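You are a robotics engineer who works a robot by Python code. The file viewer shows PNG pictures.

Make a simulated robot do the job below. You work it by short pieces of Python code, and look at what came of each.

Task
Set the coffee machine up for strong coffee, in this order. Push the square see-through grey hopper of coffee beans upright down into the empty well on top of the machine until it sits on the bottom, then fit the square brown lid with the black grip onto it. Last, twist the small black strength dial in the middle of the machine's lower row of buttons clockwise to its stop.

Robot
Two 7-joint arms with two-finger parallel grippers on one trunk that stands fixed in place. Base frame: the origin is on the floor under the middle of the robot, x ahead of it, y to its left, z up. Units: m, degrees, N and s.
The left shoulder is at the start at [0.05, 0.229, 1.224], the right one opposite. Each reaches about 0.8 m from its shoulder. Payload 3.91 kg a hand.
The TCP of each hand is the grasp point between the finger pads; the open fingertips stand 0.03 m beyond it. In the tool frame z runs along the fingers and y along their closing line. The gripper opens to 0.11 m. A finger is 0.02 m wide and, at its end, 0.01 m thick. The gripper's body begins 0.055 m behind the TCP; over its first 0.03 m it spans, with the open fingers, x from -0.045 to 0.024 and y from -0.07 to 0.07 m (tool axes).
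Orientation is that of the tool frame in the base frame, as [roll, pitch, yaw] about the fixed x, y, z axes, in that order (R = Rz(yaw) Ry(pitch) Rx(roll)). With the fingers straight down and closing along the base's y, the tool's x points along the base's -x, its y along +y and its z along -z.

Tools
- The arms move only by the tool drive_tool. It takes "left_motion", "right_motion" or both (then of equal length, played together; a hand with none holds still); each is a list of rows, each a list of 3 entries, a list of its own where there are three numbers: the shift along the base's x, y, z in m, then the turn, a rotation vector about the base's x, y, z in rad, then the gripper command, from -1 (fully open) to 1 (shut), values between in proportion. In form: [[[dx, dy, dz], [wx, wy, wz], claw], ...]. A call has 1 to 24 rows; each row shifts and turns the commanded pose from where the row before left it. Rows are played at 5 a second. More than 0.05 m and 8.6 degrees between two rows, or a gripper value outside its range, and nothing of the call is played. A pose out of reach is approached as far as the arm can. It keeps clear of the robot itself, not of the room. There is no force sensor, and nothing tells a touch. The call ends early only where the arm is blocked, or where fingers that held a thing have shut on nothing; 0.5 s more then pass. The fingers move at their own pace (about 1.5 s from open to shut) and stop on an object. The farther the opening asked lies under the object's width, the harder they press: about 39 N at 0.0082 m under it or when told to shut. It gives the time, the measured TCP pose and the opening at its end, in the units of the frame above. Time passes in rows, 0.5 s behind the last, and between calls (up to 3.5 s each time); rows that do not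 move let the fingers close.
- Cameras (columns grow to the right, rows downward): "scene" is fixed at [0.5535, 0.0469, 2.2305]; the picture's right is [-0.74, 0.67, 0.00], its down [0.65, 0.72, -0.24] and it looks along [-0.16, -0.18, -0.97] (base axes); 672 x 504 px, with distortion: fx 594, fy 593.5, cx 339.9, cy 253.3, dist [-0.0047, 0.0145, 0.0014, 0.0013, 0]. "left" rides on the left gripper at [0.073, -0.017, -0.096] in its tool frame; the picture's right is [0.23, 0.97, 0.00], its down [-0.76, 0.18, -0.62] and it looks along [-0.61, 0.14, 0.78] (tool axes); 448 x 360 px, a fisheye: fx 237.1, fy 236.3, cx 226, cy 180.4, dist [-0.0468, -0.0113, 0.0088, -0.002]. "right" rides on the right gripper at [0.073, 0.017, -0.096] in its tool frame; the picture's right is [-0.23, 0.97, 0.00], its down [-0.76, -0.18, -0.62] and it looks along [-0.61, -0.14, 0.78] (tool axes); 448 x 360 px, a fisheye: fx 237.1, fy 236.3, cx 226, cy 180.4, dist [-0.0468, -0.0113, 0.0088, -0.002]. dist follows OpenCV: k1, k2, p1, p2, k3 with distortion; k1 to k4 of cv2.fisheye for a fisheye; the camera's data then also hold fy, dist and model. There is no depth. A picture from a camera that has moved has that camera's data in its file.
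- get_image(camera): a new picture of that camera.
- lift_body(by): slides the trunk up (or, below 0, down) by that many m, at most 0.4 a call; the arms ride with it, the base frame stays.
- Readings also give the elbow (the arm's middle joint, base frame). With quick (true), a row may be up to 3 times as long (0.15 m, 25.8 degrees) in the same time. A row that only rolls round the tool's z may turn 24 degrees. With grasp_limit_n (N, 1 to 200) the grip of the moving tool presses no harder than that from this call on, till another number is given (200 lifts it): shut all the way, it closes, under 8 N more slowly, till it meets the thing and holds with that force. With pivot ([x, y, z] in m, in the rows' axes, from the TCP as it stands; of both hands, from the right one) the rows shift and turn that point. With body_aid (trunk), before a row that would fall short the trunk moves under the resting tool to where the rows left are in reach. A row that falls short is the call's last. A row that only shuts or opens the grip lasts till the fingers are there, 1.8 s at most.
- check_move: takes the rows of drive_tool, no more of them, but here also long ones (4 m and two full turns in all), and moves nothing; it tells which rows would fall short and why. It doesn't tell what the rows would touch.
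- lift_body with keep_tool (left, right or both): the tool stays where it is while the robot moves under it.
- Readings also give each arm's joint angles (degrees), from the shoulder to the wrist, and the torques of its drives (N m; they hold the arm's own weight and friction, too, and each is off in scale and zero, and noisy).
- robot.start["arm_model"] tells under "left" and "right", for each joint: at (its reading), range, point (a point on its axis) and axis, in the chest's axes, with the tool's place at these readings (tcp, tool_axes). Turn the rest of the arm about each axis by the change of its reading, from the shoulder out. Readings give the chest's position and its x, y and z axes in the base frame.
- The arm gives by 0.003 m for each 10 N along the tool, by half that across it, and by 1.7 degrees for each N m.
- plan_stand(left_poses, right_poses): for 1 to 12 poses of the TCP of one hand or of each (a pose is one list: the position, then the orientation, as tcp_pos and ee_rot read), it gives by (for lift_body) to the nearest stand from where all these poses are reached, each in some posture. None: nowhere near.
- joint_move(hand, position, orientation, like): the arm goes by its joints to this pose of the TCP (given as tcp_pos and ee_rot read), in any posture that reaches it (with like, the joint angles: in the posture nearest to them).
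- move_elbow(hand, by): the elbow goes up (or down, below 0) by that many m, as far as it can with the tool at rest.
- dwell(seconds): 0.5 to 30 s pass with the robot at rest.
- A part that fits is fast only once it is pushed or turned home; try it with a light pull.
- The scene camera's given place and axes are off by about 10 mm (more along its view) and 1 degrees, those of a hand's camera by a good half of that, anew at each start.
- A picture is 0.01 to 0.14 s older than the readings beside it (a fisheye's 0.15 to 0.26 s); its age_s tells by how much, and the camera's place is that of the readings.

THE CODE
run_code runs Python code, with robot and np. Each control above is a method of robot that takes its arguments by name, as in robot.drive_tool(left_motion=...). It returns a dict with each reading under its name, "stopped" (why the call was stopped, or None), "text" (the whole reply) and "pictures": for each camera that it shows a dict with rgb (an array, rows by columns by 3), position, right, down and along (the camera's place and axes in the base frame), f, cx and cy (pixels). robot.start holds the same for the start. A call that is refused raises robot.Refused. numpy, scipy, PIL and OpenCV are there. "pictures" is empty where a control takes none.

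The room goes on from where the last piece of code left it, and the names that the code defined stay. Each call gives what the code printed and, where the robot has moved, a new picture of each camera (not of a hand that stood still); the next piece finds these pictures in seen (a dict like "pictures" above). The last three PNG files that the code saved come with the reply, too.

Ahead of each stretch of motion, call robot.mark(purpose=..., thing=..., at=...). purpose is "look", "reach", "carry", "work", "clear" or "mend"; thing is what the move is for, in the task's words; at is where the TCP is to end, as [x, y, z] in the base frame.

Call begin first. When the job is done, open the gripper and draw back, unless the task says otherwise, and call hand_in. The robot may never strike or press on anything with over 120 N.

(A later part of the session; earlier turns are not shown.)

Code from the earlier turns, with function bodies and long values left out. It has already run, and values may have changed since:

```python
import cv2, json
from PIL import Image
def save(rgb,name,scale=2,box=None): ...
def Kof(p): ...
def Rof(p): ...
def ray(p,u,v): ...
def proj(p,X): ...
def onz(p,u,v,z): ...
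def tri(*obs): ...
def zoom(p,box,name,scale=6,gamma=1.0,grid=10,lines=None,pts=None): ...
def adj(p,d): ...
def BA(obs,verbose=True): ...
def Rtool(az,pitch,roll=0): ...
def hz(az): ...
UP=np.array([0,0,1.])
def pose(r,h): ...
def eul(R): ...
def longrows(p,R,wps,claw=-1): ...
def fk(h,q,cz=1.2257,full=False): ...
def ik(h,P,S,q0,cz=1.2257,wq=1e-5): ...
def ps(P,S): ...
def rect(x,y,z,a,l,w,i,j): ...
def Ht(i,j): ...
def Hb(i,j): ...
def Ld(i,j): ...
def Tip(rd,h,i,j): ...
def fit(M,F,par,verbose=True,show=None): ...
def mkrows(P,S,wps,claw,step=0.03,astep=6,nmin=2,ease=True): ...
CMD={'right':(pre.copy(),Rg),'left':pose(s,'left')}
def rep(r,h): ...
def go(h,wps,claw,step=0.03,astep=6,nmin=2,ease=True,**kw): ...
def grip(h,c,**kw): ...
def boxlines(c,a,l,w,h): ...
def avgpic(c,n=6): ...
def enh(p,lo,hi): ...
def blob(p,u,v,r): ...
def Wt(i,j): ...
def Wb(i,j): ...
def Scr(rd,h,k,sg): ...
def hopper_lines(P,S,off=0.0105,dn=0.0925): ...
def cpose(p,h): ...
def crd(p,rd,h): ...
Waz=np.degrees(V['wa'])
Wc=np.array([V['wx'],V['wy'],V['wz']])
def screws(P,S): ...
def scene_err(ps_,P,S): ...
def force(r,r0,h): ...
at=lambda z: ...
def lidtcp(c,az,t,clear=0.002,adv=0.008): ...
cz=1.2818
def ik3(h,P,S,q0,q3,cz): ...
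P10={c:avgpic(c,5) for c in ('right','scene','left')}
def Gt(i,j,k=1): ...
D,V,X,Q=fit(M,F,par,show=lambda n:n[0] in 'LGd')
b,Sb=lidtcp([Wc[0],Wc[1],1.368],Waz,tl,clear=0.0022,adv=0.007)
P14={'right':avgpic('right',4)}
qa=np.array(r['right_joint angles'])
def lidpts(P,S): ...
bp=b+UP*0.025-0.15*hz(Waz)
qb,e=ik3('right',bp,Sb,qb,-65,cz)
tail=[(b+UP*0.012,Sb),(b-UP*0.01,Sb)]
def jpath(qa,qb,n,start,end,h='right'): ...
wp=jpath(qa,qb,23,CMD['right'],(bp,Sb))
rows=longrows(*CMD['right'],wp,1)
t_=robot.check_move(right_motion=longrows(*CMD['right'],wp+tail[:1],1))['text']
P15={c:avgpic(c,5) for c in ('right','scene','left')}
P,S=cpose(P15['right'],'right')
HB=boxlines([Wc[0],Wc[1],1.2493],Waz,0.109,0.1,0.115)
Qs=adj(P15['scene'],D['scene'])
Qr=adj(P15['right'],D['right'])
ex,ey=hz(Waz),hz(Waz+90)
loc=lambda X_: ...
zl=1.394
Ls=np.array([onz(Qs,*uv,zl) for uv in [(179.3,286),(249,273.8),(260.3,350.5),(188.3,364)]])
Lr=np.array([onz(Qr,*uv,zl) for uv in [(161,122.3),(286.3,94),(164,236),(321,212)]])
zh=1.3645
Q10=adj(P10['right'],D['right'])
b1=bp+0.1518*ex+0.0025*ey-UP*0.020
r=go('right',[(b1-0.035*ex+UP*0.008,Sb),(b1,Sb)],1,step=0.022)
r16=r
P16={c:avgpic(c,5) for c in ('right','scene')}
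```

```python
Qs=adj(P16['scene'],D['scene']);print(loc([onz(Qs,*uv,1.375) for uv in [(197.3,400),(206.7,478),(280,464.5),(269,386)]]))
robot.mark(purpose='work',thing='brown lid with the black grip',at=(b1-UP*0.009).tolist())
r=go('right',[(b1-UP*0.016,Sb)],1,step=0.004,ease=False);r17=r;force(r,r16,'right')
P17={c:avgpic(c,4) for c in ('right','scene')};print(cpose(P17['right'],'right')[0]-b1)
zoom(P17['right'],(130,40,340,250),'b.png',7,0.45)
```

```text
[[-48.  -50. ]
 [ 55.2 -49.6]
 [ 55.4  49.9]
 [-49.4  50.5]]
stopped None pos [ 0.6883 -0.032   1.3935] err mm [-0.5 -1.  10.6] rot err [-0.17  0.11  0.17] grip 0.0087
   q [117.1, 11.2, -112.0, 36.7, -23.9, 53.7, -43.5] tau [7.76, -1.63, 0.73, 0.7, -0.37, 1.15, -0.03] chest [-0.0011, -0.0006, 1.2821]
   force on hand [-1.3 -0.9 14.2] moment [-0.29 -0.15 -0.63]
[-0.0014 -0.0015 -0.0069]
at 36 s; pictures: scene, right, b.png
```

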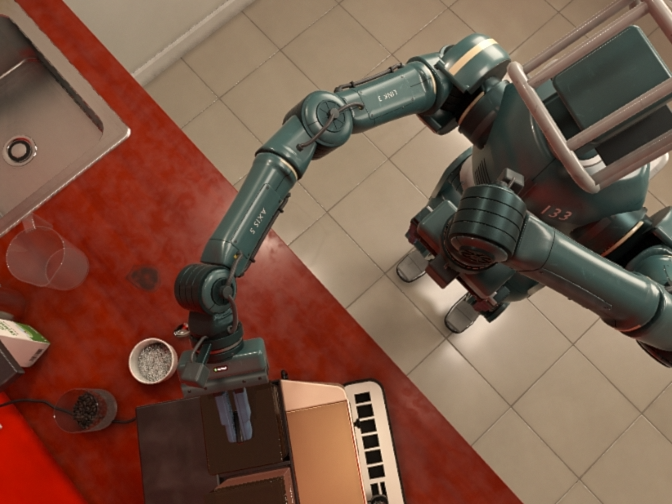

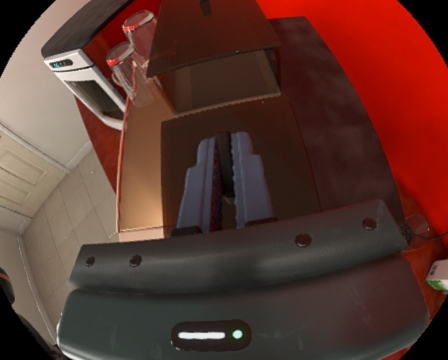

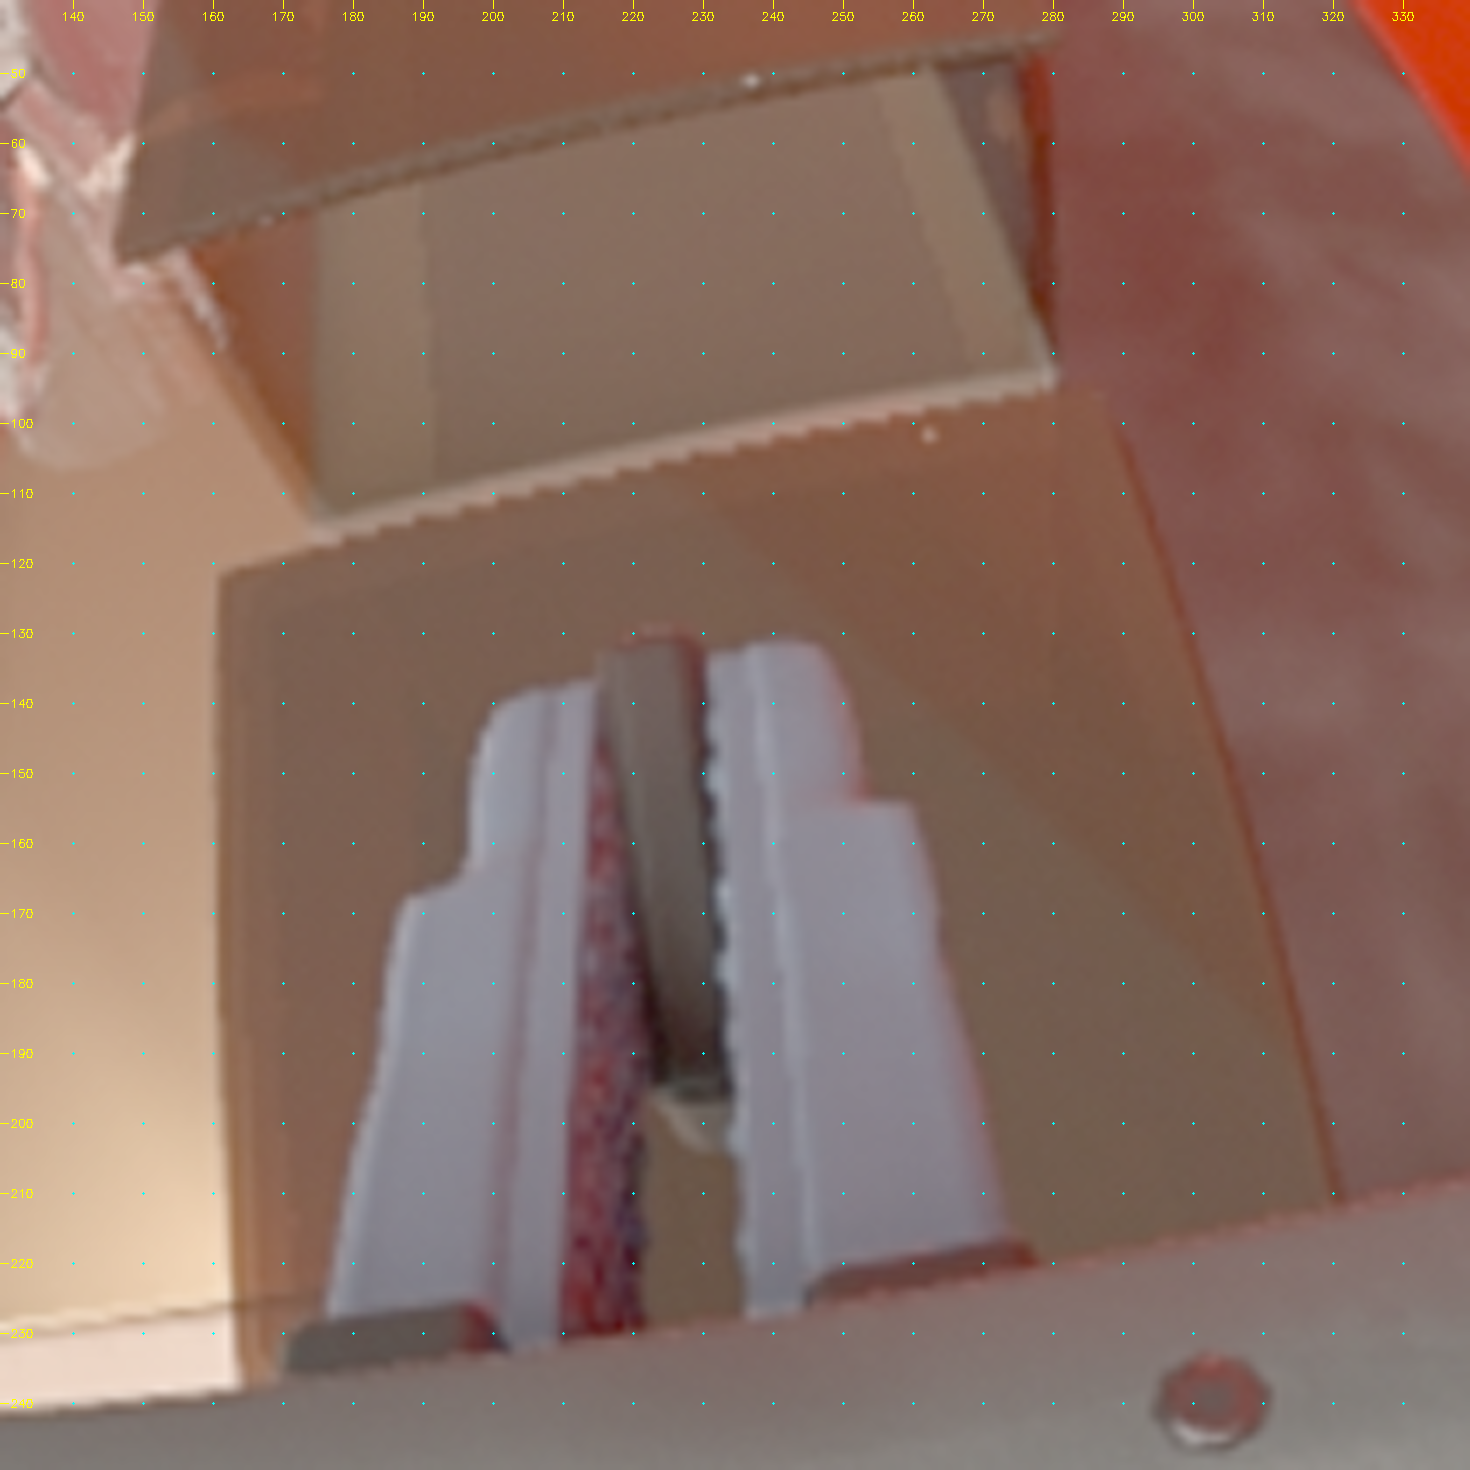

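```python
e17=scene_err(P17['scene'],b1-UP*0.0065,Sb)[0]*1000;print(e17)
print(fk('right',r16['right_joint angles'],cz)[0],fk('right',r17['right_joint angles'],cz)[0])
zoom(enh(P17['scene'],10,110),(185,365,300,490),'a.png',11,0.7,grid=5)
zoom(enh(P16['scene'],10,110),(185,365,300,490),'b.png',11,0.7,grid=5)
zoom(enh(P17['right'],15,110),(150,80,335,245),'c.png',8,0.8)
```

```text
[[-0.844  -2.1407  0.    ]
 [-1.3217 -2.3417  0.    ]
 [-0.9868 -2.4769  0.    ]
 [-1.2825 -2.754   0.    ]]
[ 0.6893 -0.0296  1.3974] [ 0.6882 -0.0308  1.3901]
at 36 s; pictures: a.png, b.png, c.png
```

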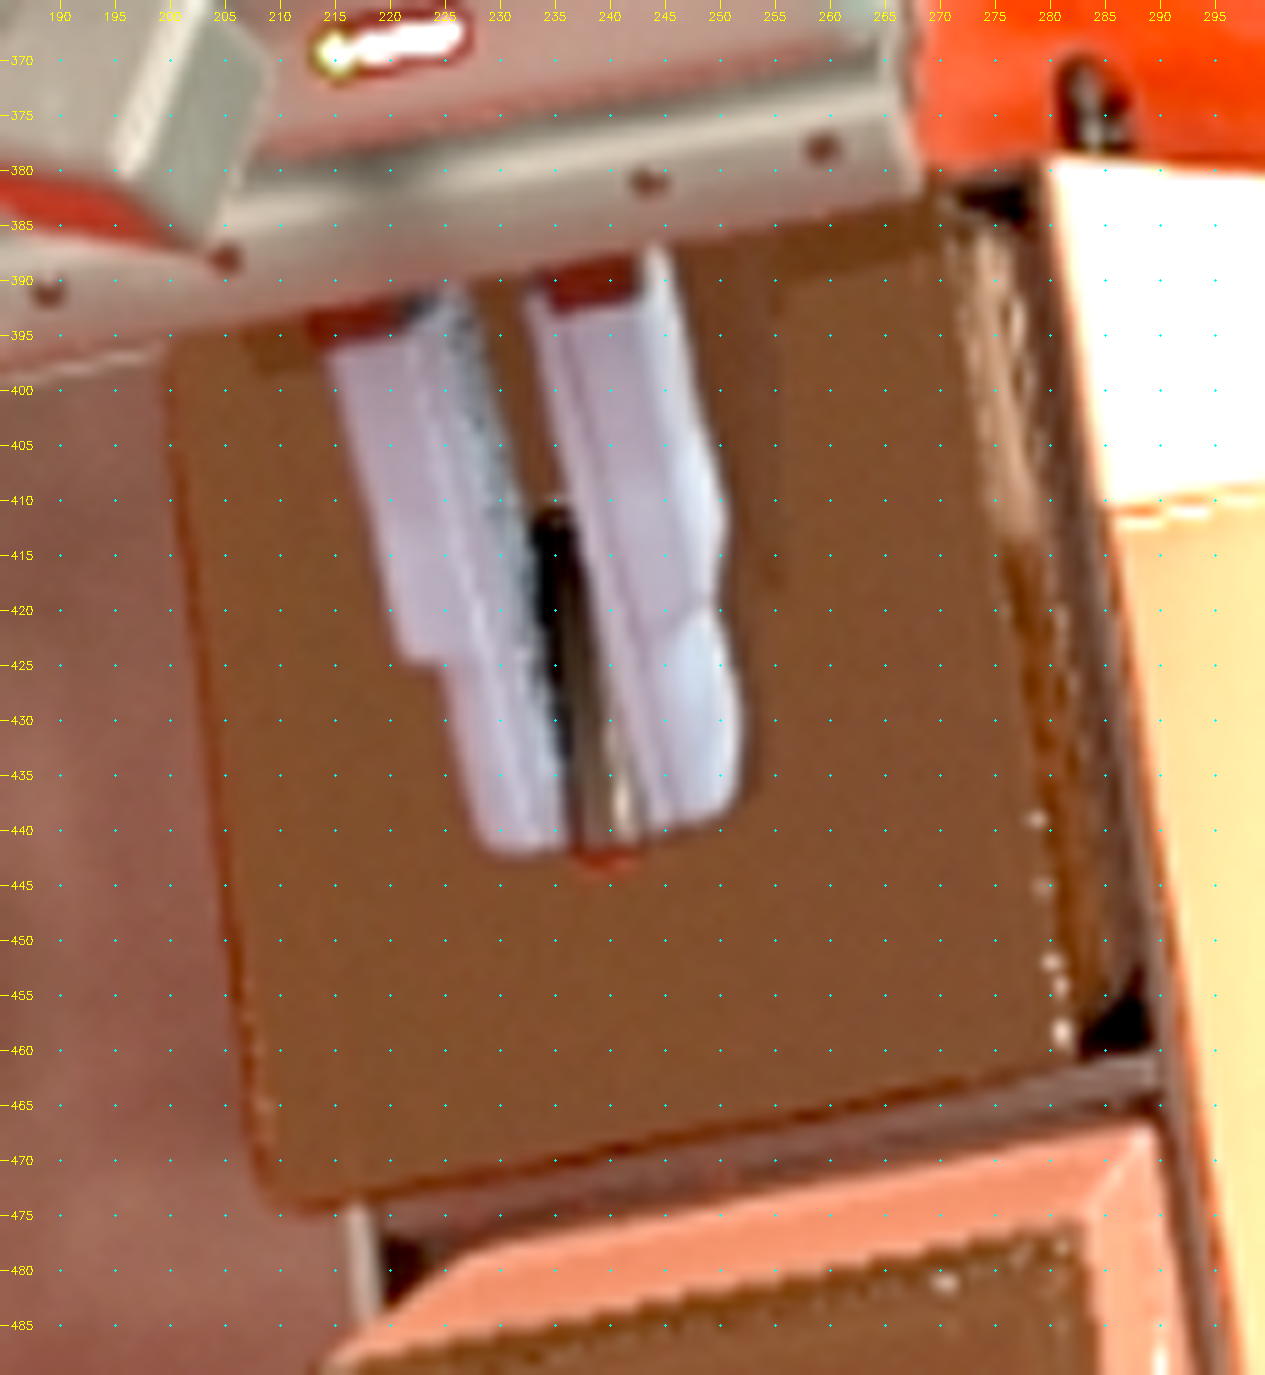

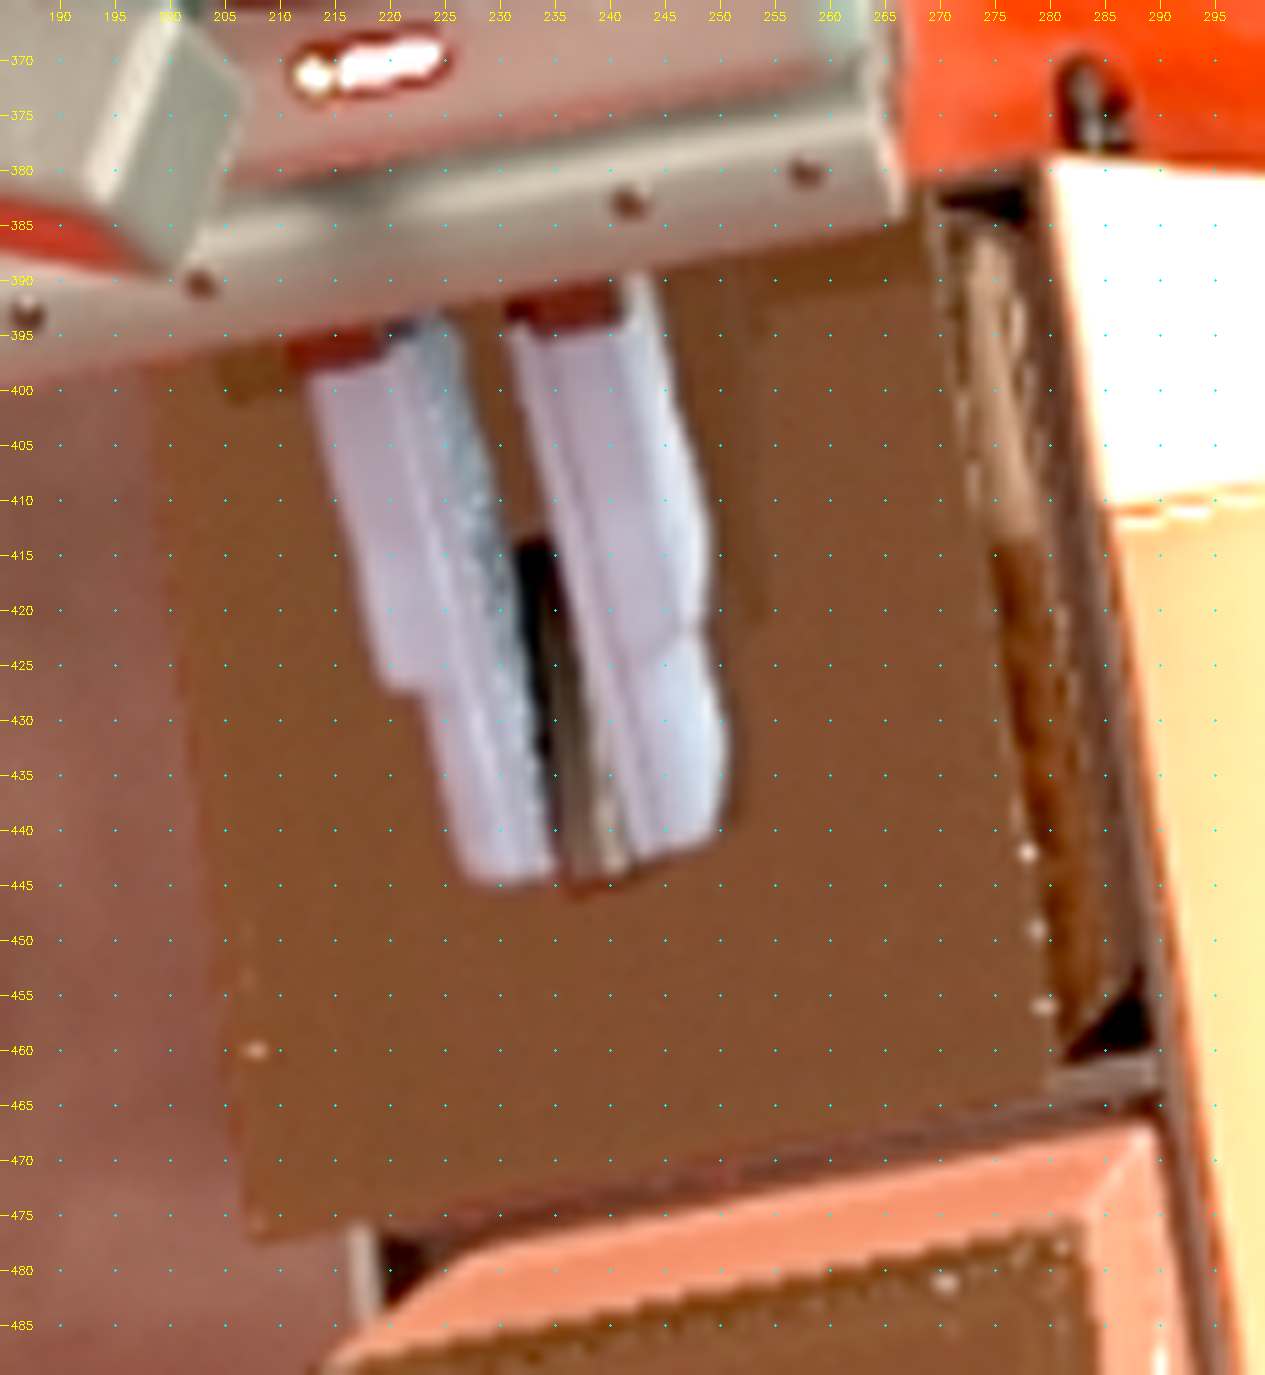

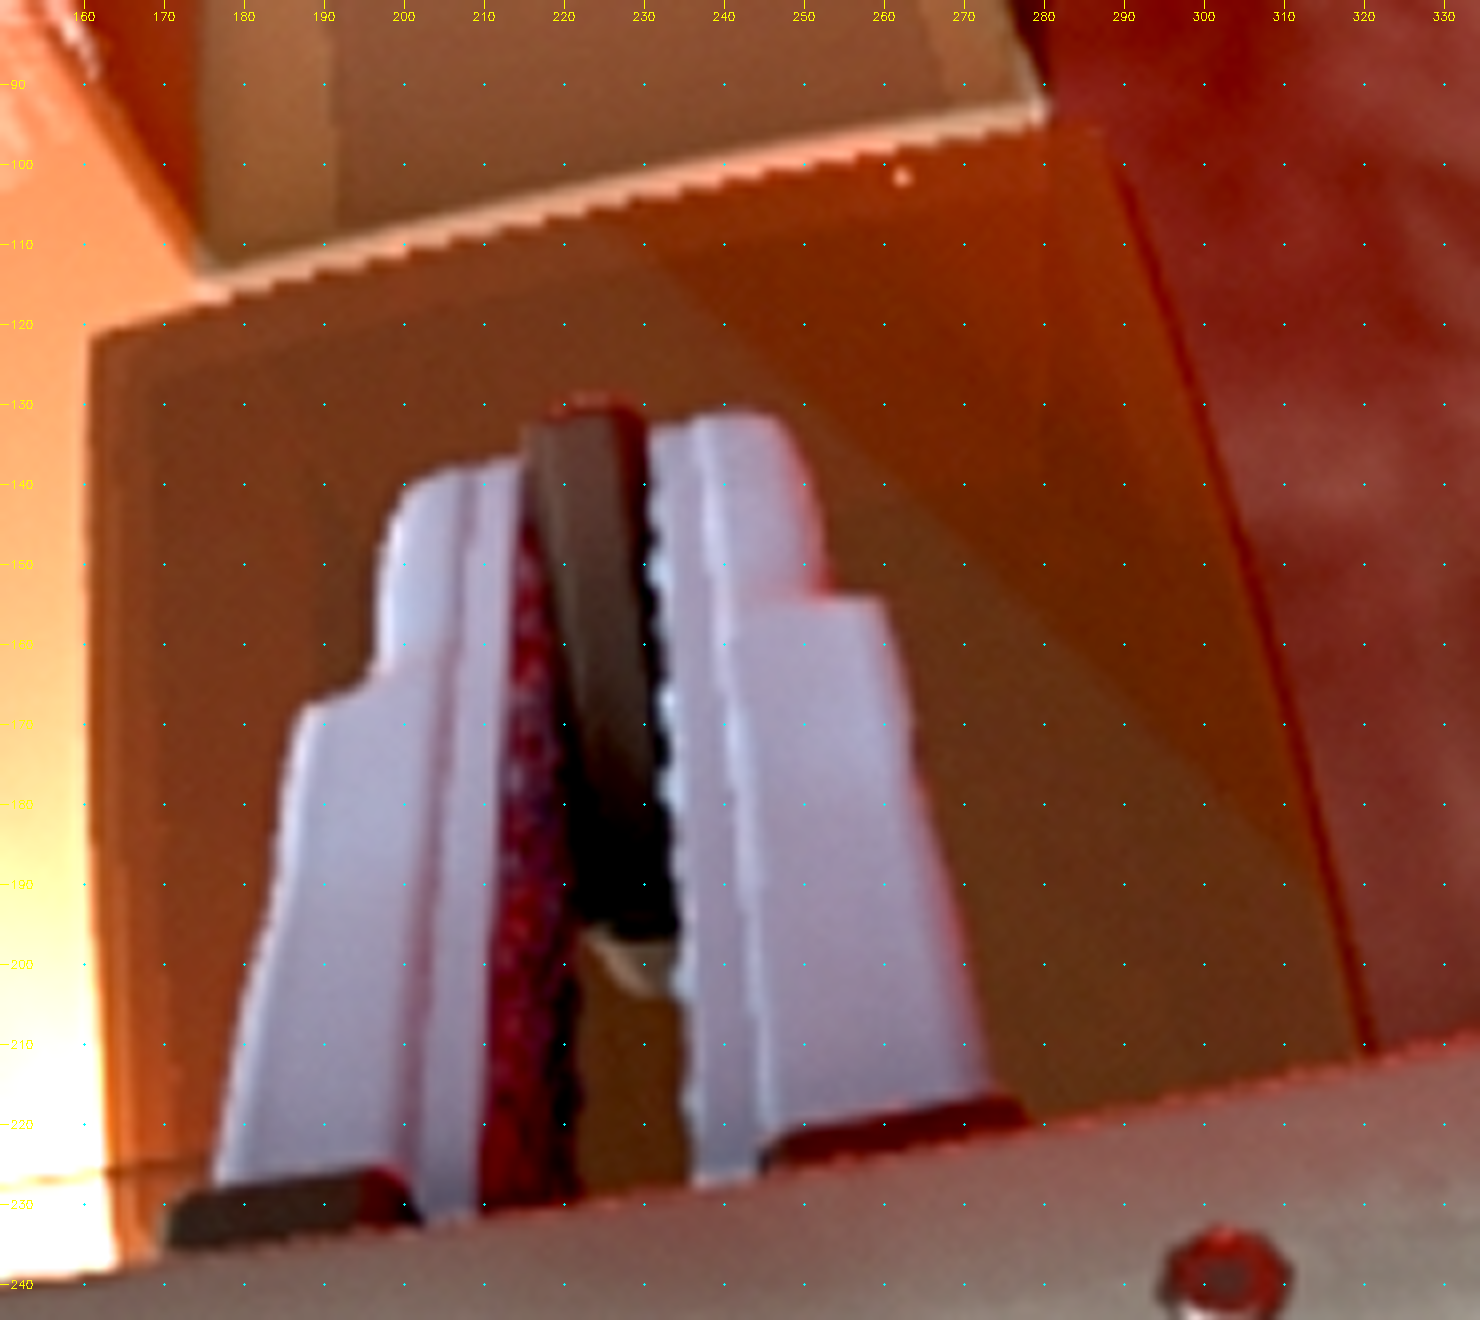

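```python
b2=b1-UP*0.022-0.0025*ey+0.003*ex
r=go('right',[(b2,Sb)],1,step=0.0025,ease=False);r18=r;force(r,r16,'right')
P18={c:avgpic(c,4) for c in ('right','scene')};print(cpose(P18['right'],'right')[0]-b1)
print(scene_err(P18['scene'],b1-UP*0.0065,Sb)[0].mean(0)*1000)
zoom(enh(P18['scene'],10,110),(185,365,300,490),'a.png',11,0.7,grid=5)
zoom(P18['right'],(130,40,340,250),'b.png',7,0.45)
```

```text
stopped None pos [ 0.6894 -0.032   1.3923] err mm [-3.1 -2.2 15.4] rot err [-0.11 -0.17  0.12] grip 0.0087
   q [116.6, 10.8, -111.7, 35.8, -23.9, 53.7, -43.9] tau [2.94, -1.06, -1.86, 1.53, -1.12, 1.38, 0.01] chest [-0.0027, 0.0001, 1.2824]
   force on hand [-3.  -0.1 22.1] moment [-0.62  0.12 -0.46]
[ 0.0001 -0.0007 -0.0067]
[-0.5675 -0.9059  0.    ]
at 37 s; pictures: scene, a.png, b.png
```

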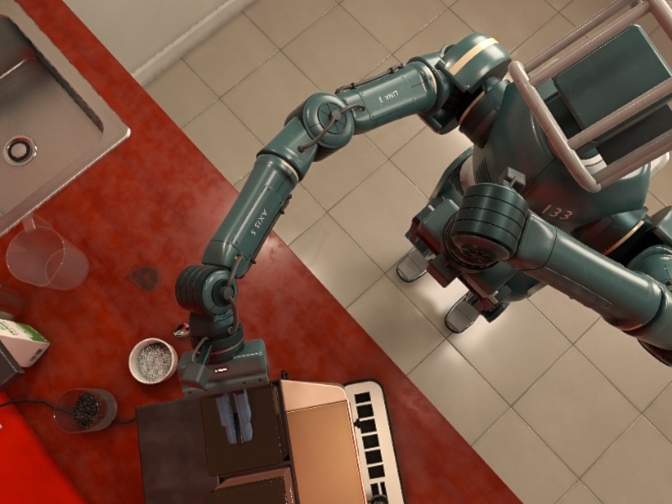

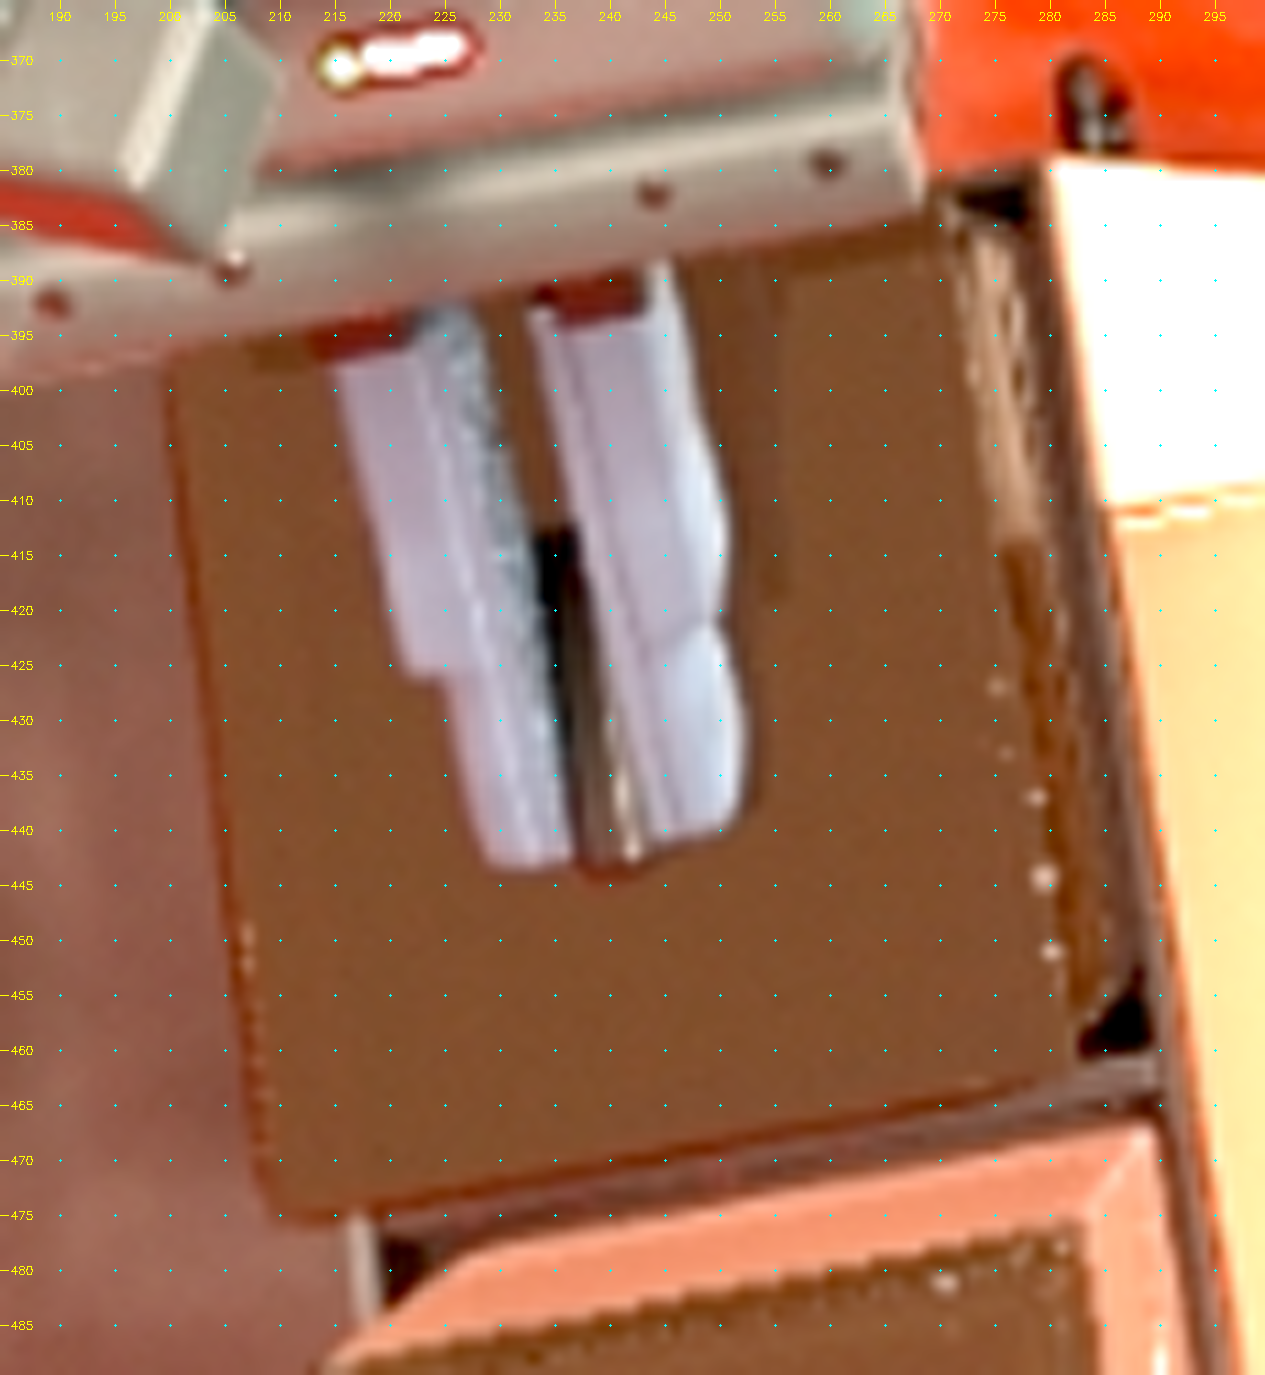

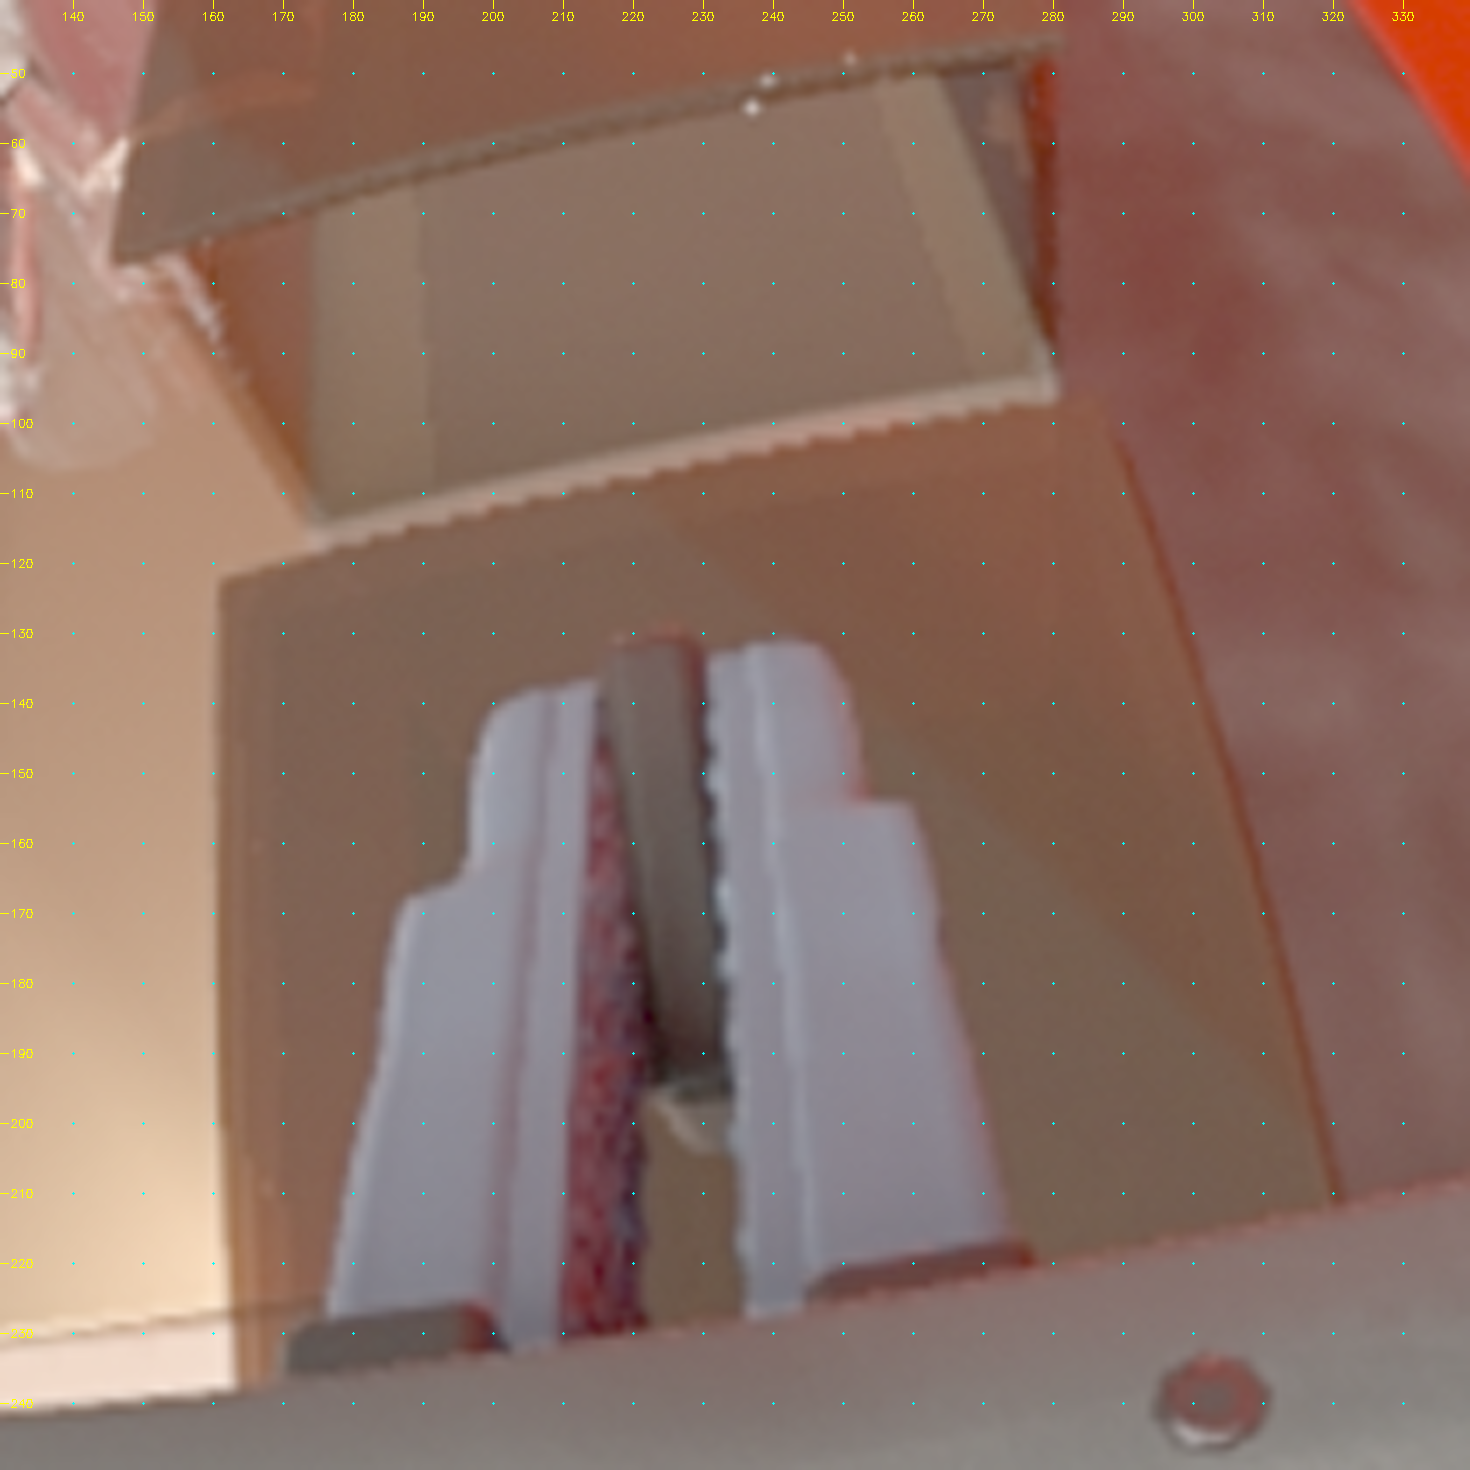

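```python
r=go('right',[(b1-UP*0.0025,Sb)],1,step=0.005,ease=False);r19=r;force(r,r16,'right')
P19={c:avgpic(c,4) for c in ('right','scene')};print(cpose(P19['right'],'right')[0]-b1)
print(scene_err(P19['scene'],b1-UP*0.004,Sb)[0].mean(0)*1000)
zoom(enh(P19['scene'],10,110),(185,365,300,490),'a.png',11,0.7,grid=5)
zoom(P19['right'],(130,40,340,250),'b.png',7,0.45)
```

```text
stopped None pos [ 0.6889 -0.0306  1.3963] err mm [ 0.1  0.4 -0.1] rot err [-0.17  0.11  0.07] grip 0.0087
   q [116.9, 10.2, -111.3, 34.6, -24.2, 55.0, -43.5] tau [16.37, 0.15, 4.38, -2.66, 0.55, -0.68, -0.05] chest [-0.0015, 0.0007, 1.2814]
   force on hand [-2.1 -0.4  0.8] moment [-0.14 -0.07 -0.44]
[ 0.001   0.0003 -0.002 ]
[ 1.1388 -0.9343  0.    ]
at 39 s; pictures: scene, right, a.png, b.png
```

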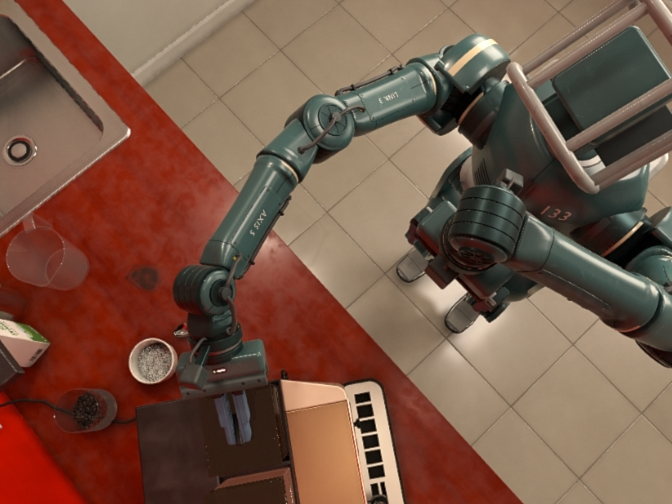

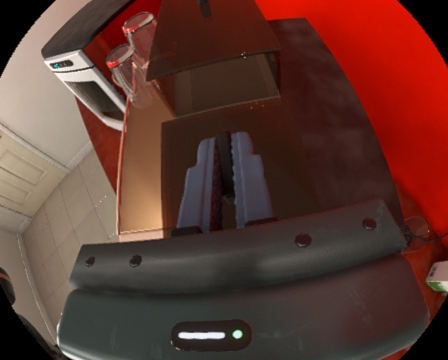

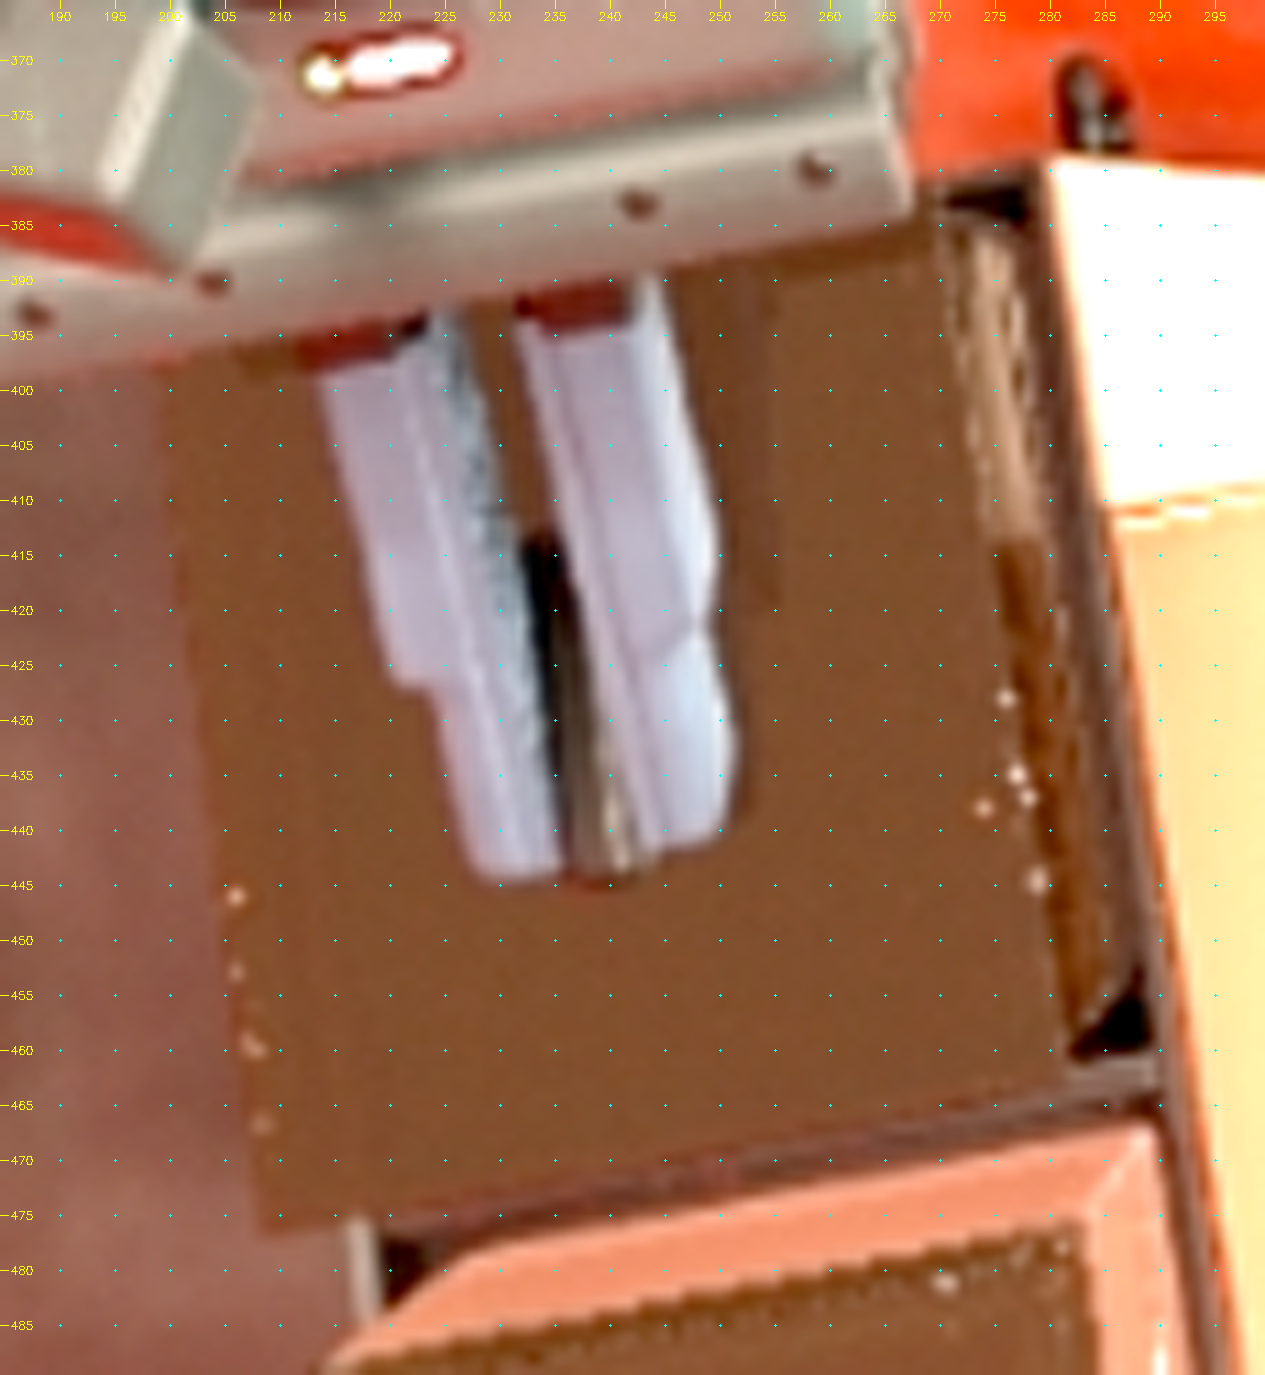

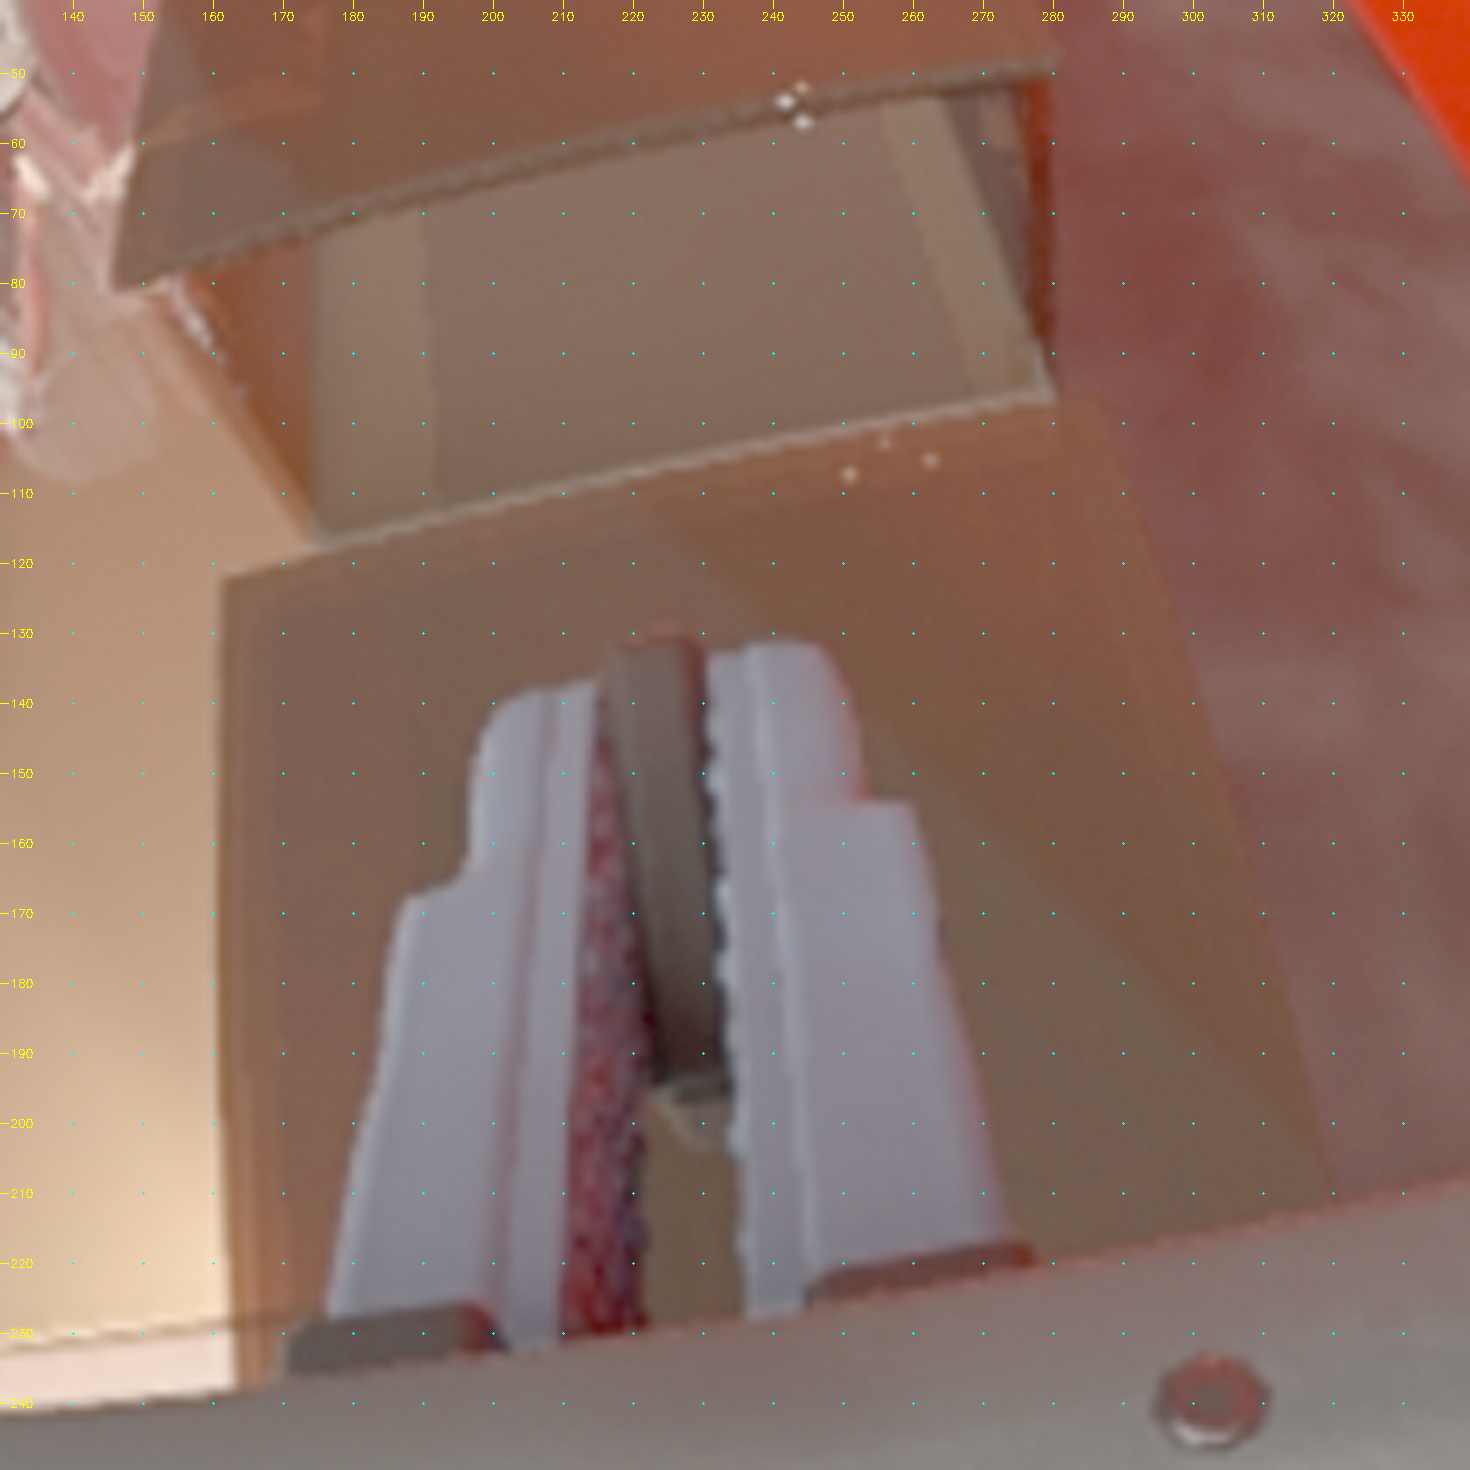

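```python
b3=b1-UP*0.0085-0.001*ey+0.0003*ex
r=go('right',[(b3,Sb)],1,step=0.002,ease=False);r20=r;force(r,r16,'right')
P20={c:avgpic(c,6) for c in ('right','scene')};print(cpose(P20['right'],'right')[0]-b1)
print(scene_err(P20['scene'],b1-UP*0.0065,Sb)[0].mean(0)*1000)
Qref=adj(P16['right'],D['right'])
def rectify(p,z=1.375,res=0.0001,xr=(-0.03,0.062),yr=(-0.058,0.058)):
    xs=np.arange(xr[1],xr[0],-res);ys=np.arange(yr[1],yr[0],-res)
    G=Wc[None,None]+xs[:,None,None]*ex+ys[None,:,None]*ey;G[...,2]=z
    uv=proj(Qref,G.reshape(-1,3)).reshape(len(xs),len(ys),2).astype(np.float32)
    return cv2.remap(np.asarray(p['rgb'],np.float32),uv[...,0],uv[...,1],cv2.INTER_CUBIC),xs,ys
def strips(pics,name):
    out=[]
    for p in pics:
        im,xs,ys=rectify(p);m=(xs>-0.015)&(xs<0.015);pr=im[m].mean(0)
        L=pr[:200];R_=pr[-200:]
        n_=lambda a:(a/np.percentile(a,60)*130).clip(0,255)
        far=im[:200][:,(ys>-0.02)&(ys<0.02)].mean(1)
        out.append(np.repeat(np.repeat(np.r_[n_(L),np.zeros((5,3)),n_(R_),np.zeros((5,3)),n_(far)][None],90,0),2,1));out.append(np.zeros((4,1220,3)));out[-1][:,::20]=255
    Image.fromarray(np.concatenate(out).astype(np.uint8)).save(name)
strips([x['right'] for x in (P14,P16,P17,P18,P19,P20)],'c.png')
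zoom(enh(P20['scene'],10,110),(185,365,300,490),'a.png',11,0.7,grid=5)
zoom(P20['right'],(130,40,340,250),'b.png',7,0.45)
```

```text
stopped None pos [ 0.6898 -0.0313  1.392 ] err mm [-0.  -0.   1.6] rot err [ 0.01 -0.18  0.21] grip 0.0087
   q [116.6, 10.8, -111.3, 35.7, -24.4, 54.0, -43.8] tau [14.63, 0.59, 3.28, -1.56, 0.24, -0.32, 0.06] chest [-0.0014, 0.0007, 1.2816]
   force on hand [2.4 0.6 5.2] moment [-0.39  0.37  0.2 ]
[ 0.003   0.0003 -0.0074]
[ 1.6038 -1.1007  0.    ]
at 40 s; pictures: scene, right, c.png, a.png, b.png
```

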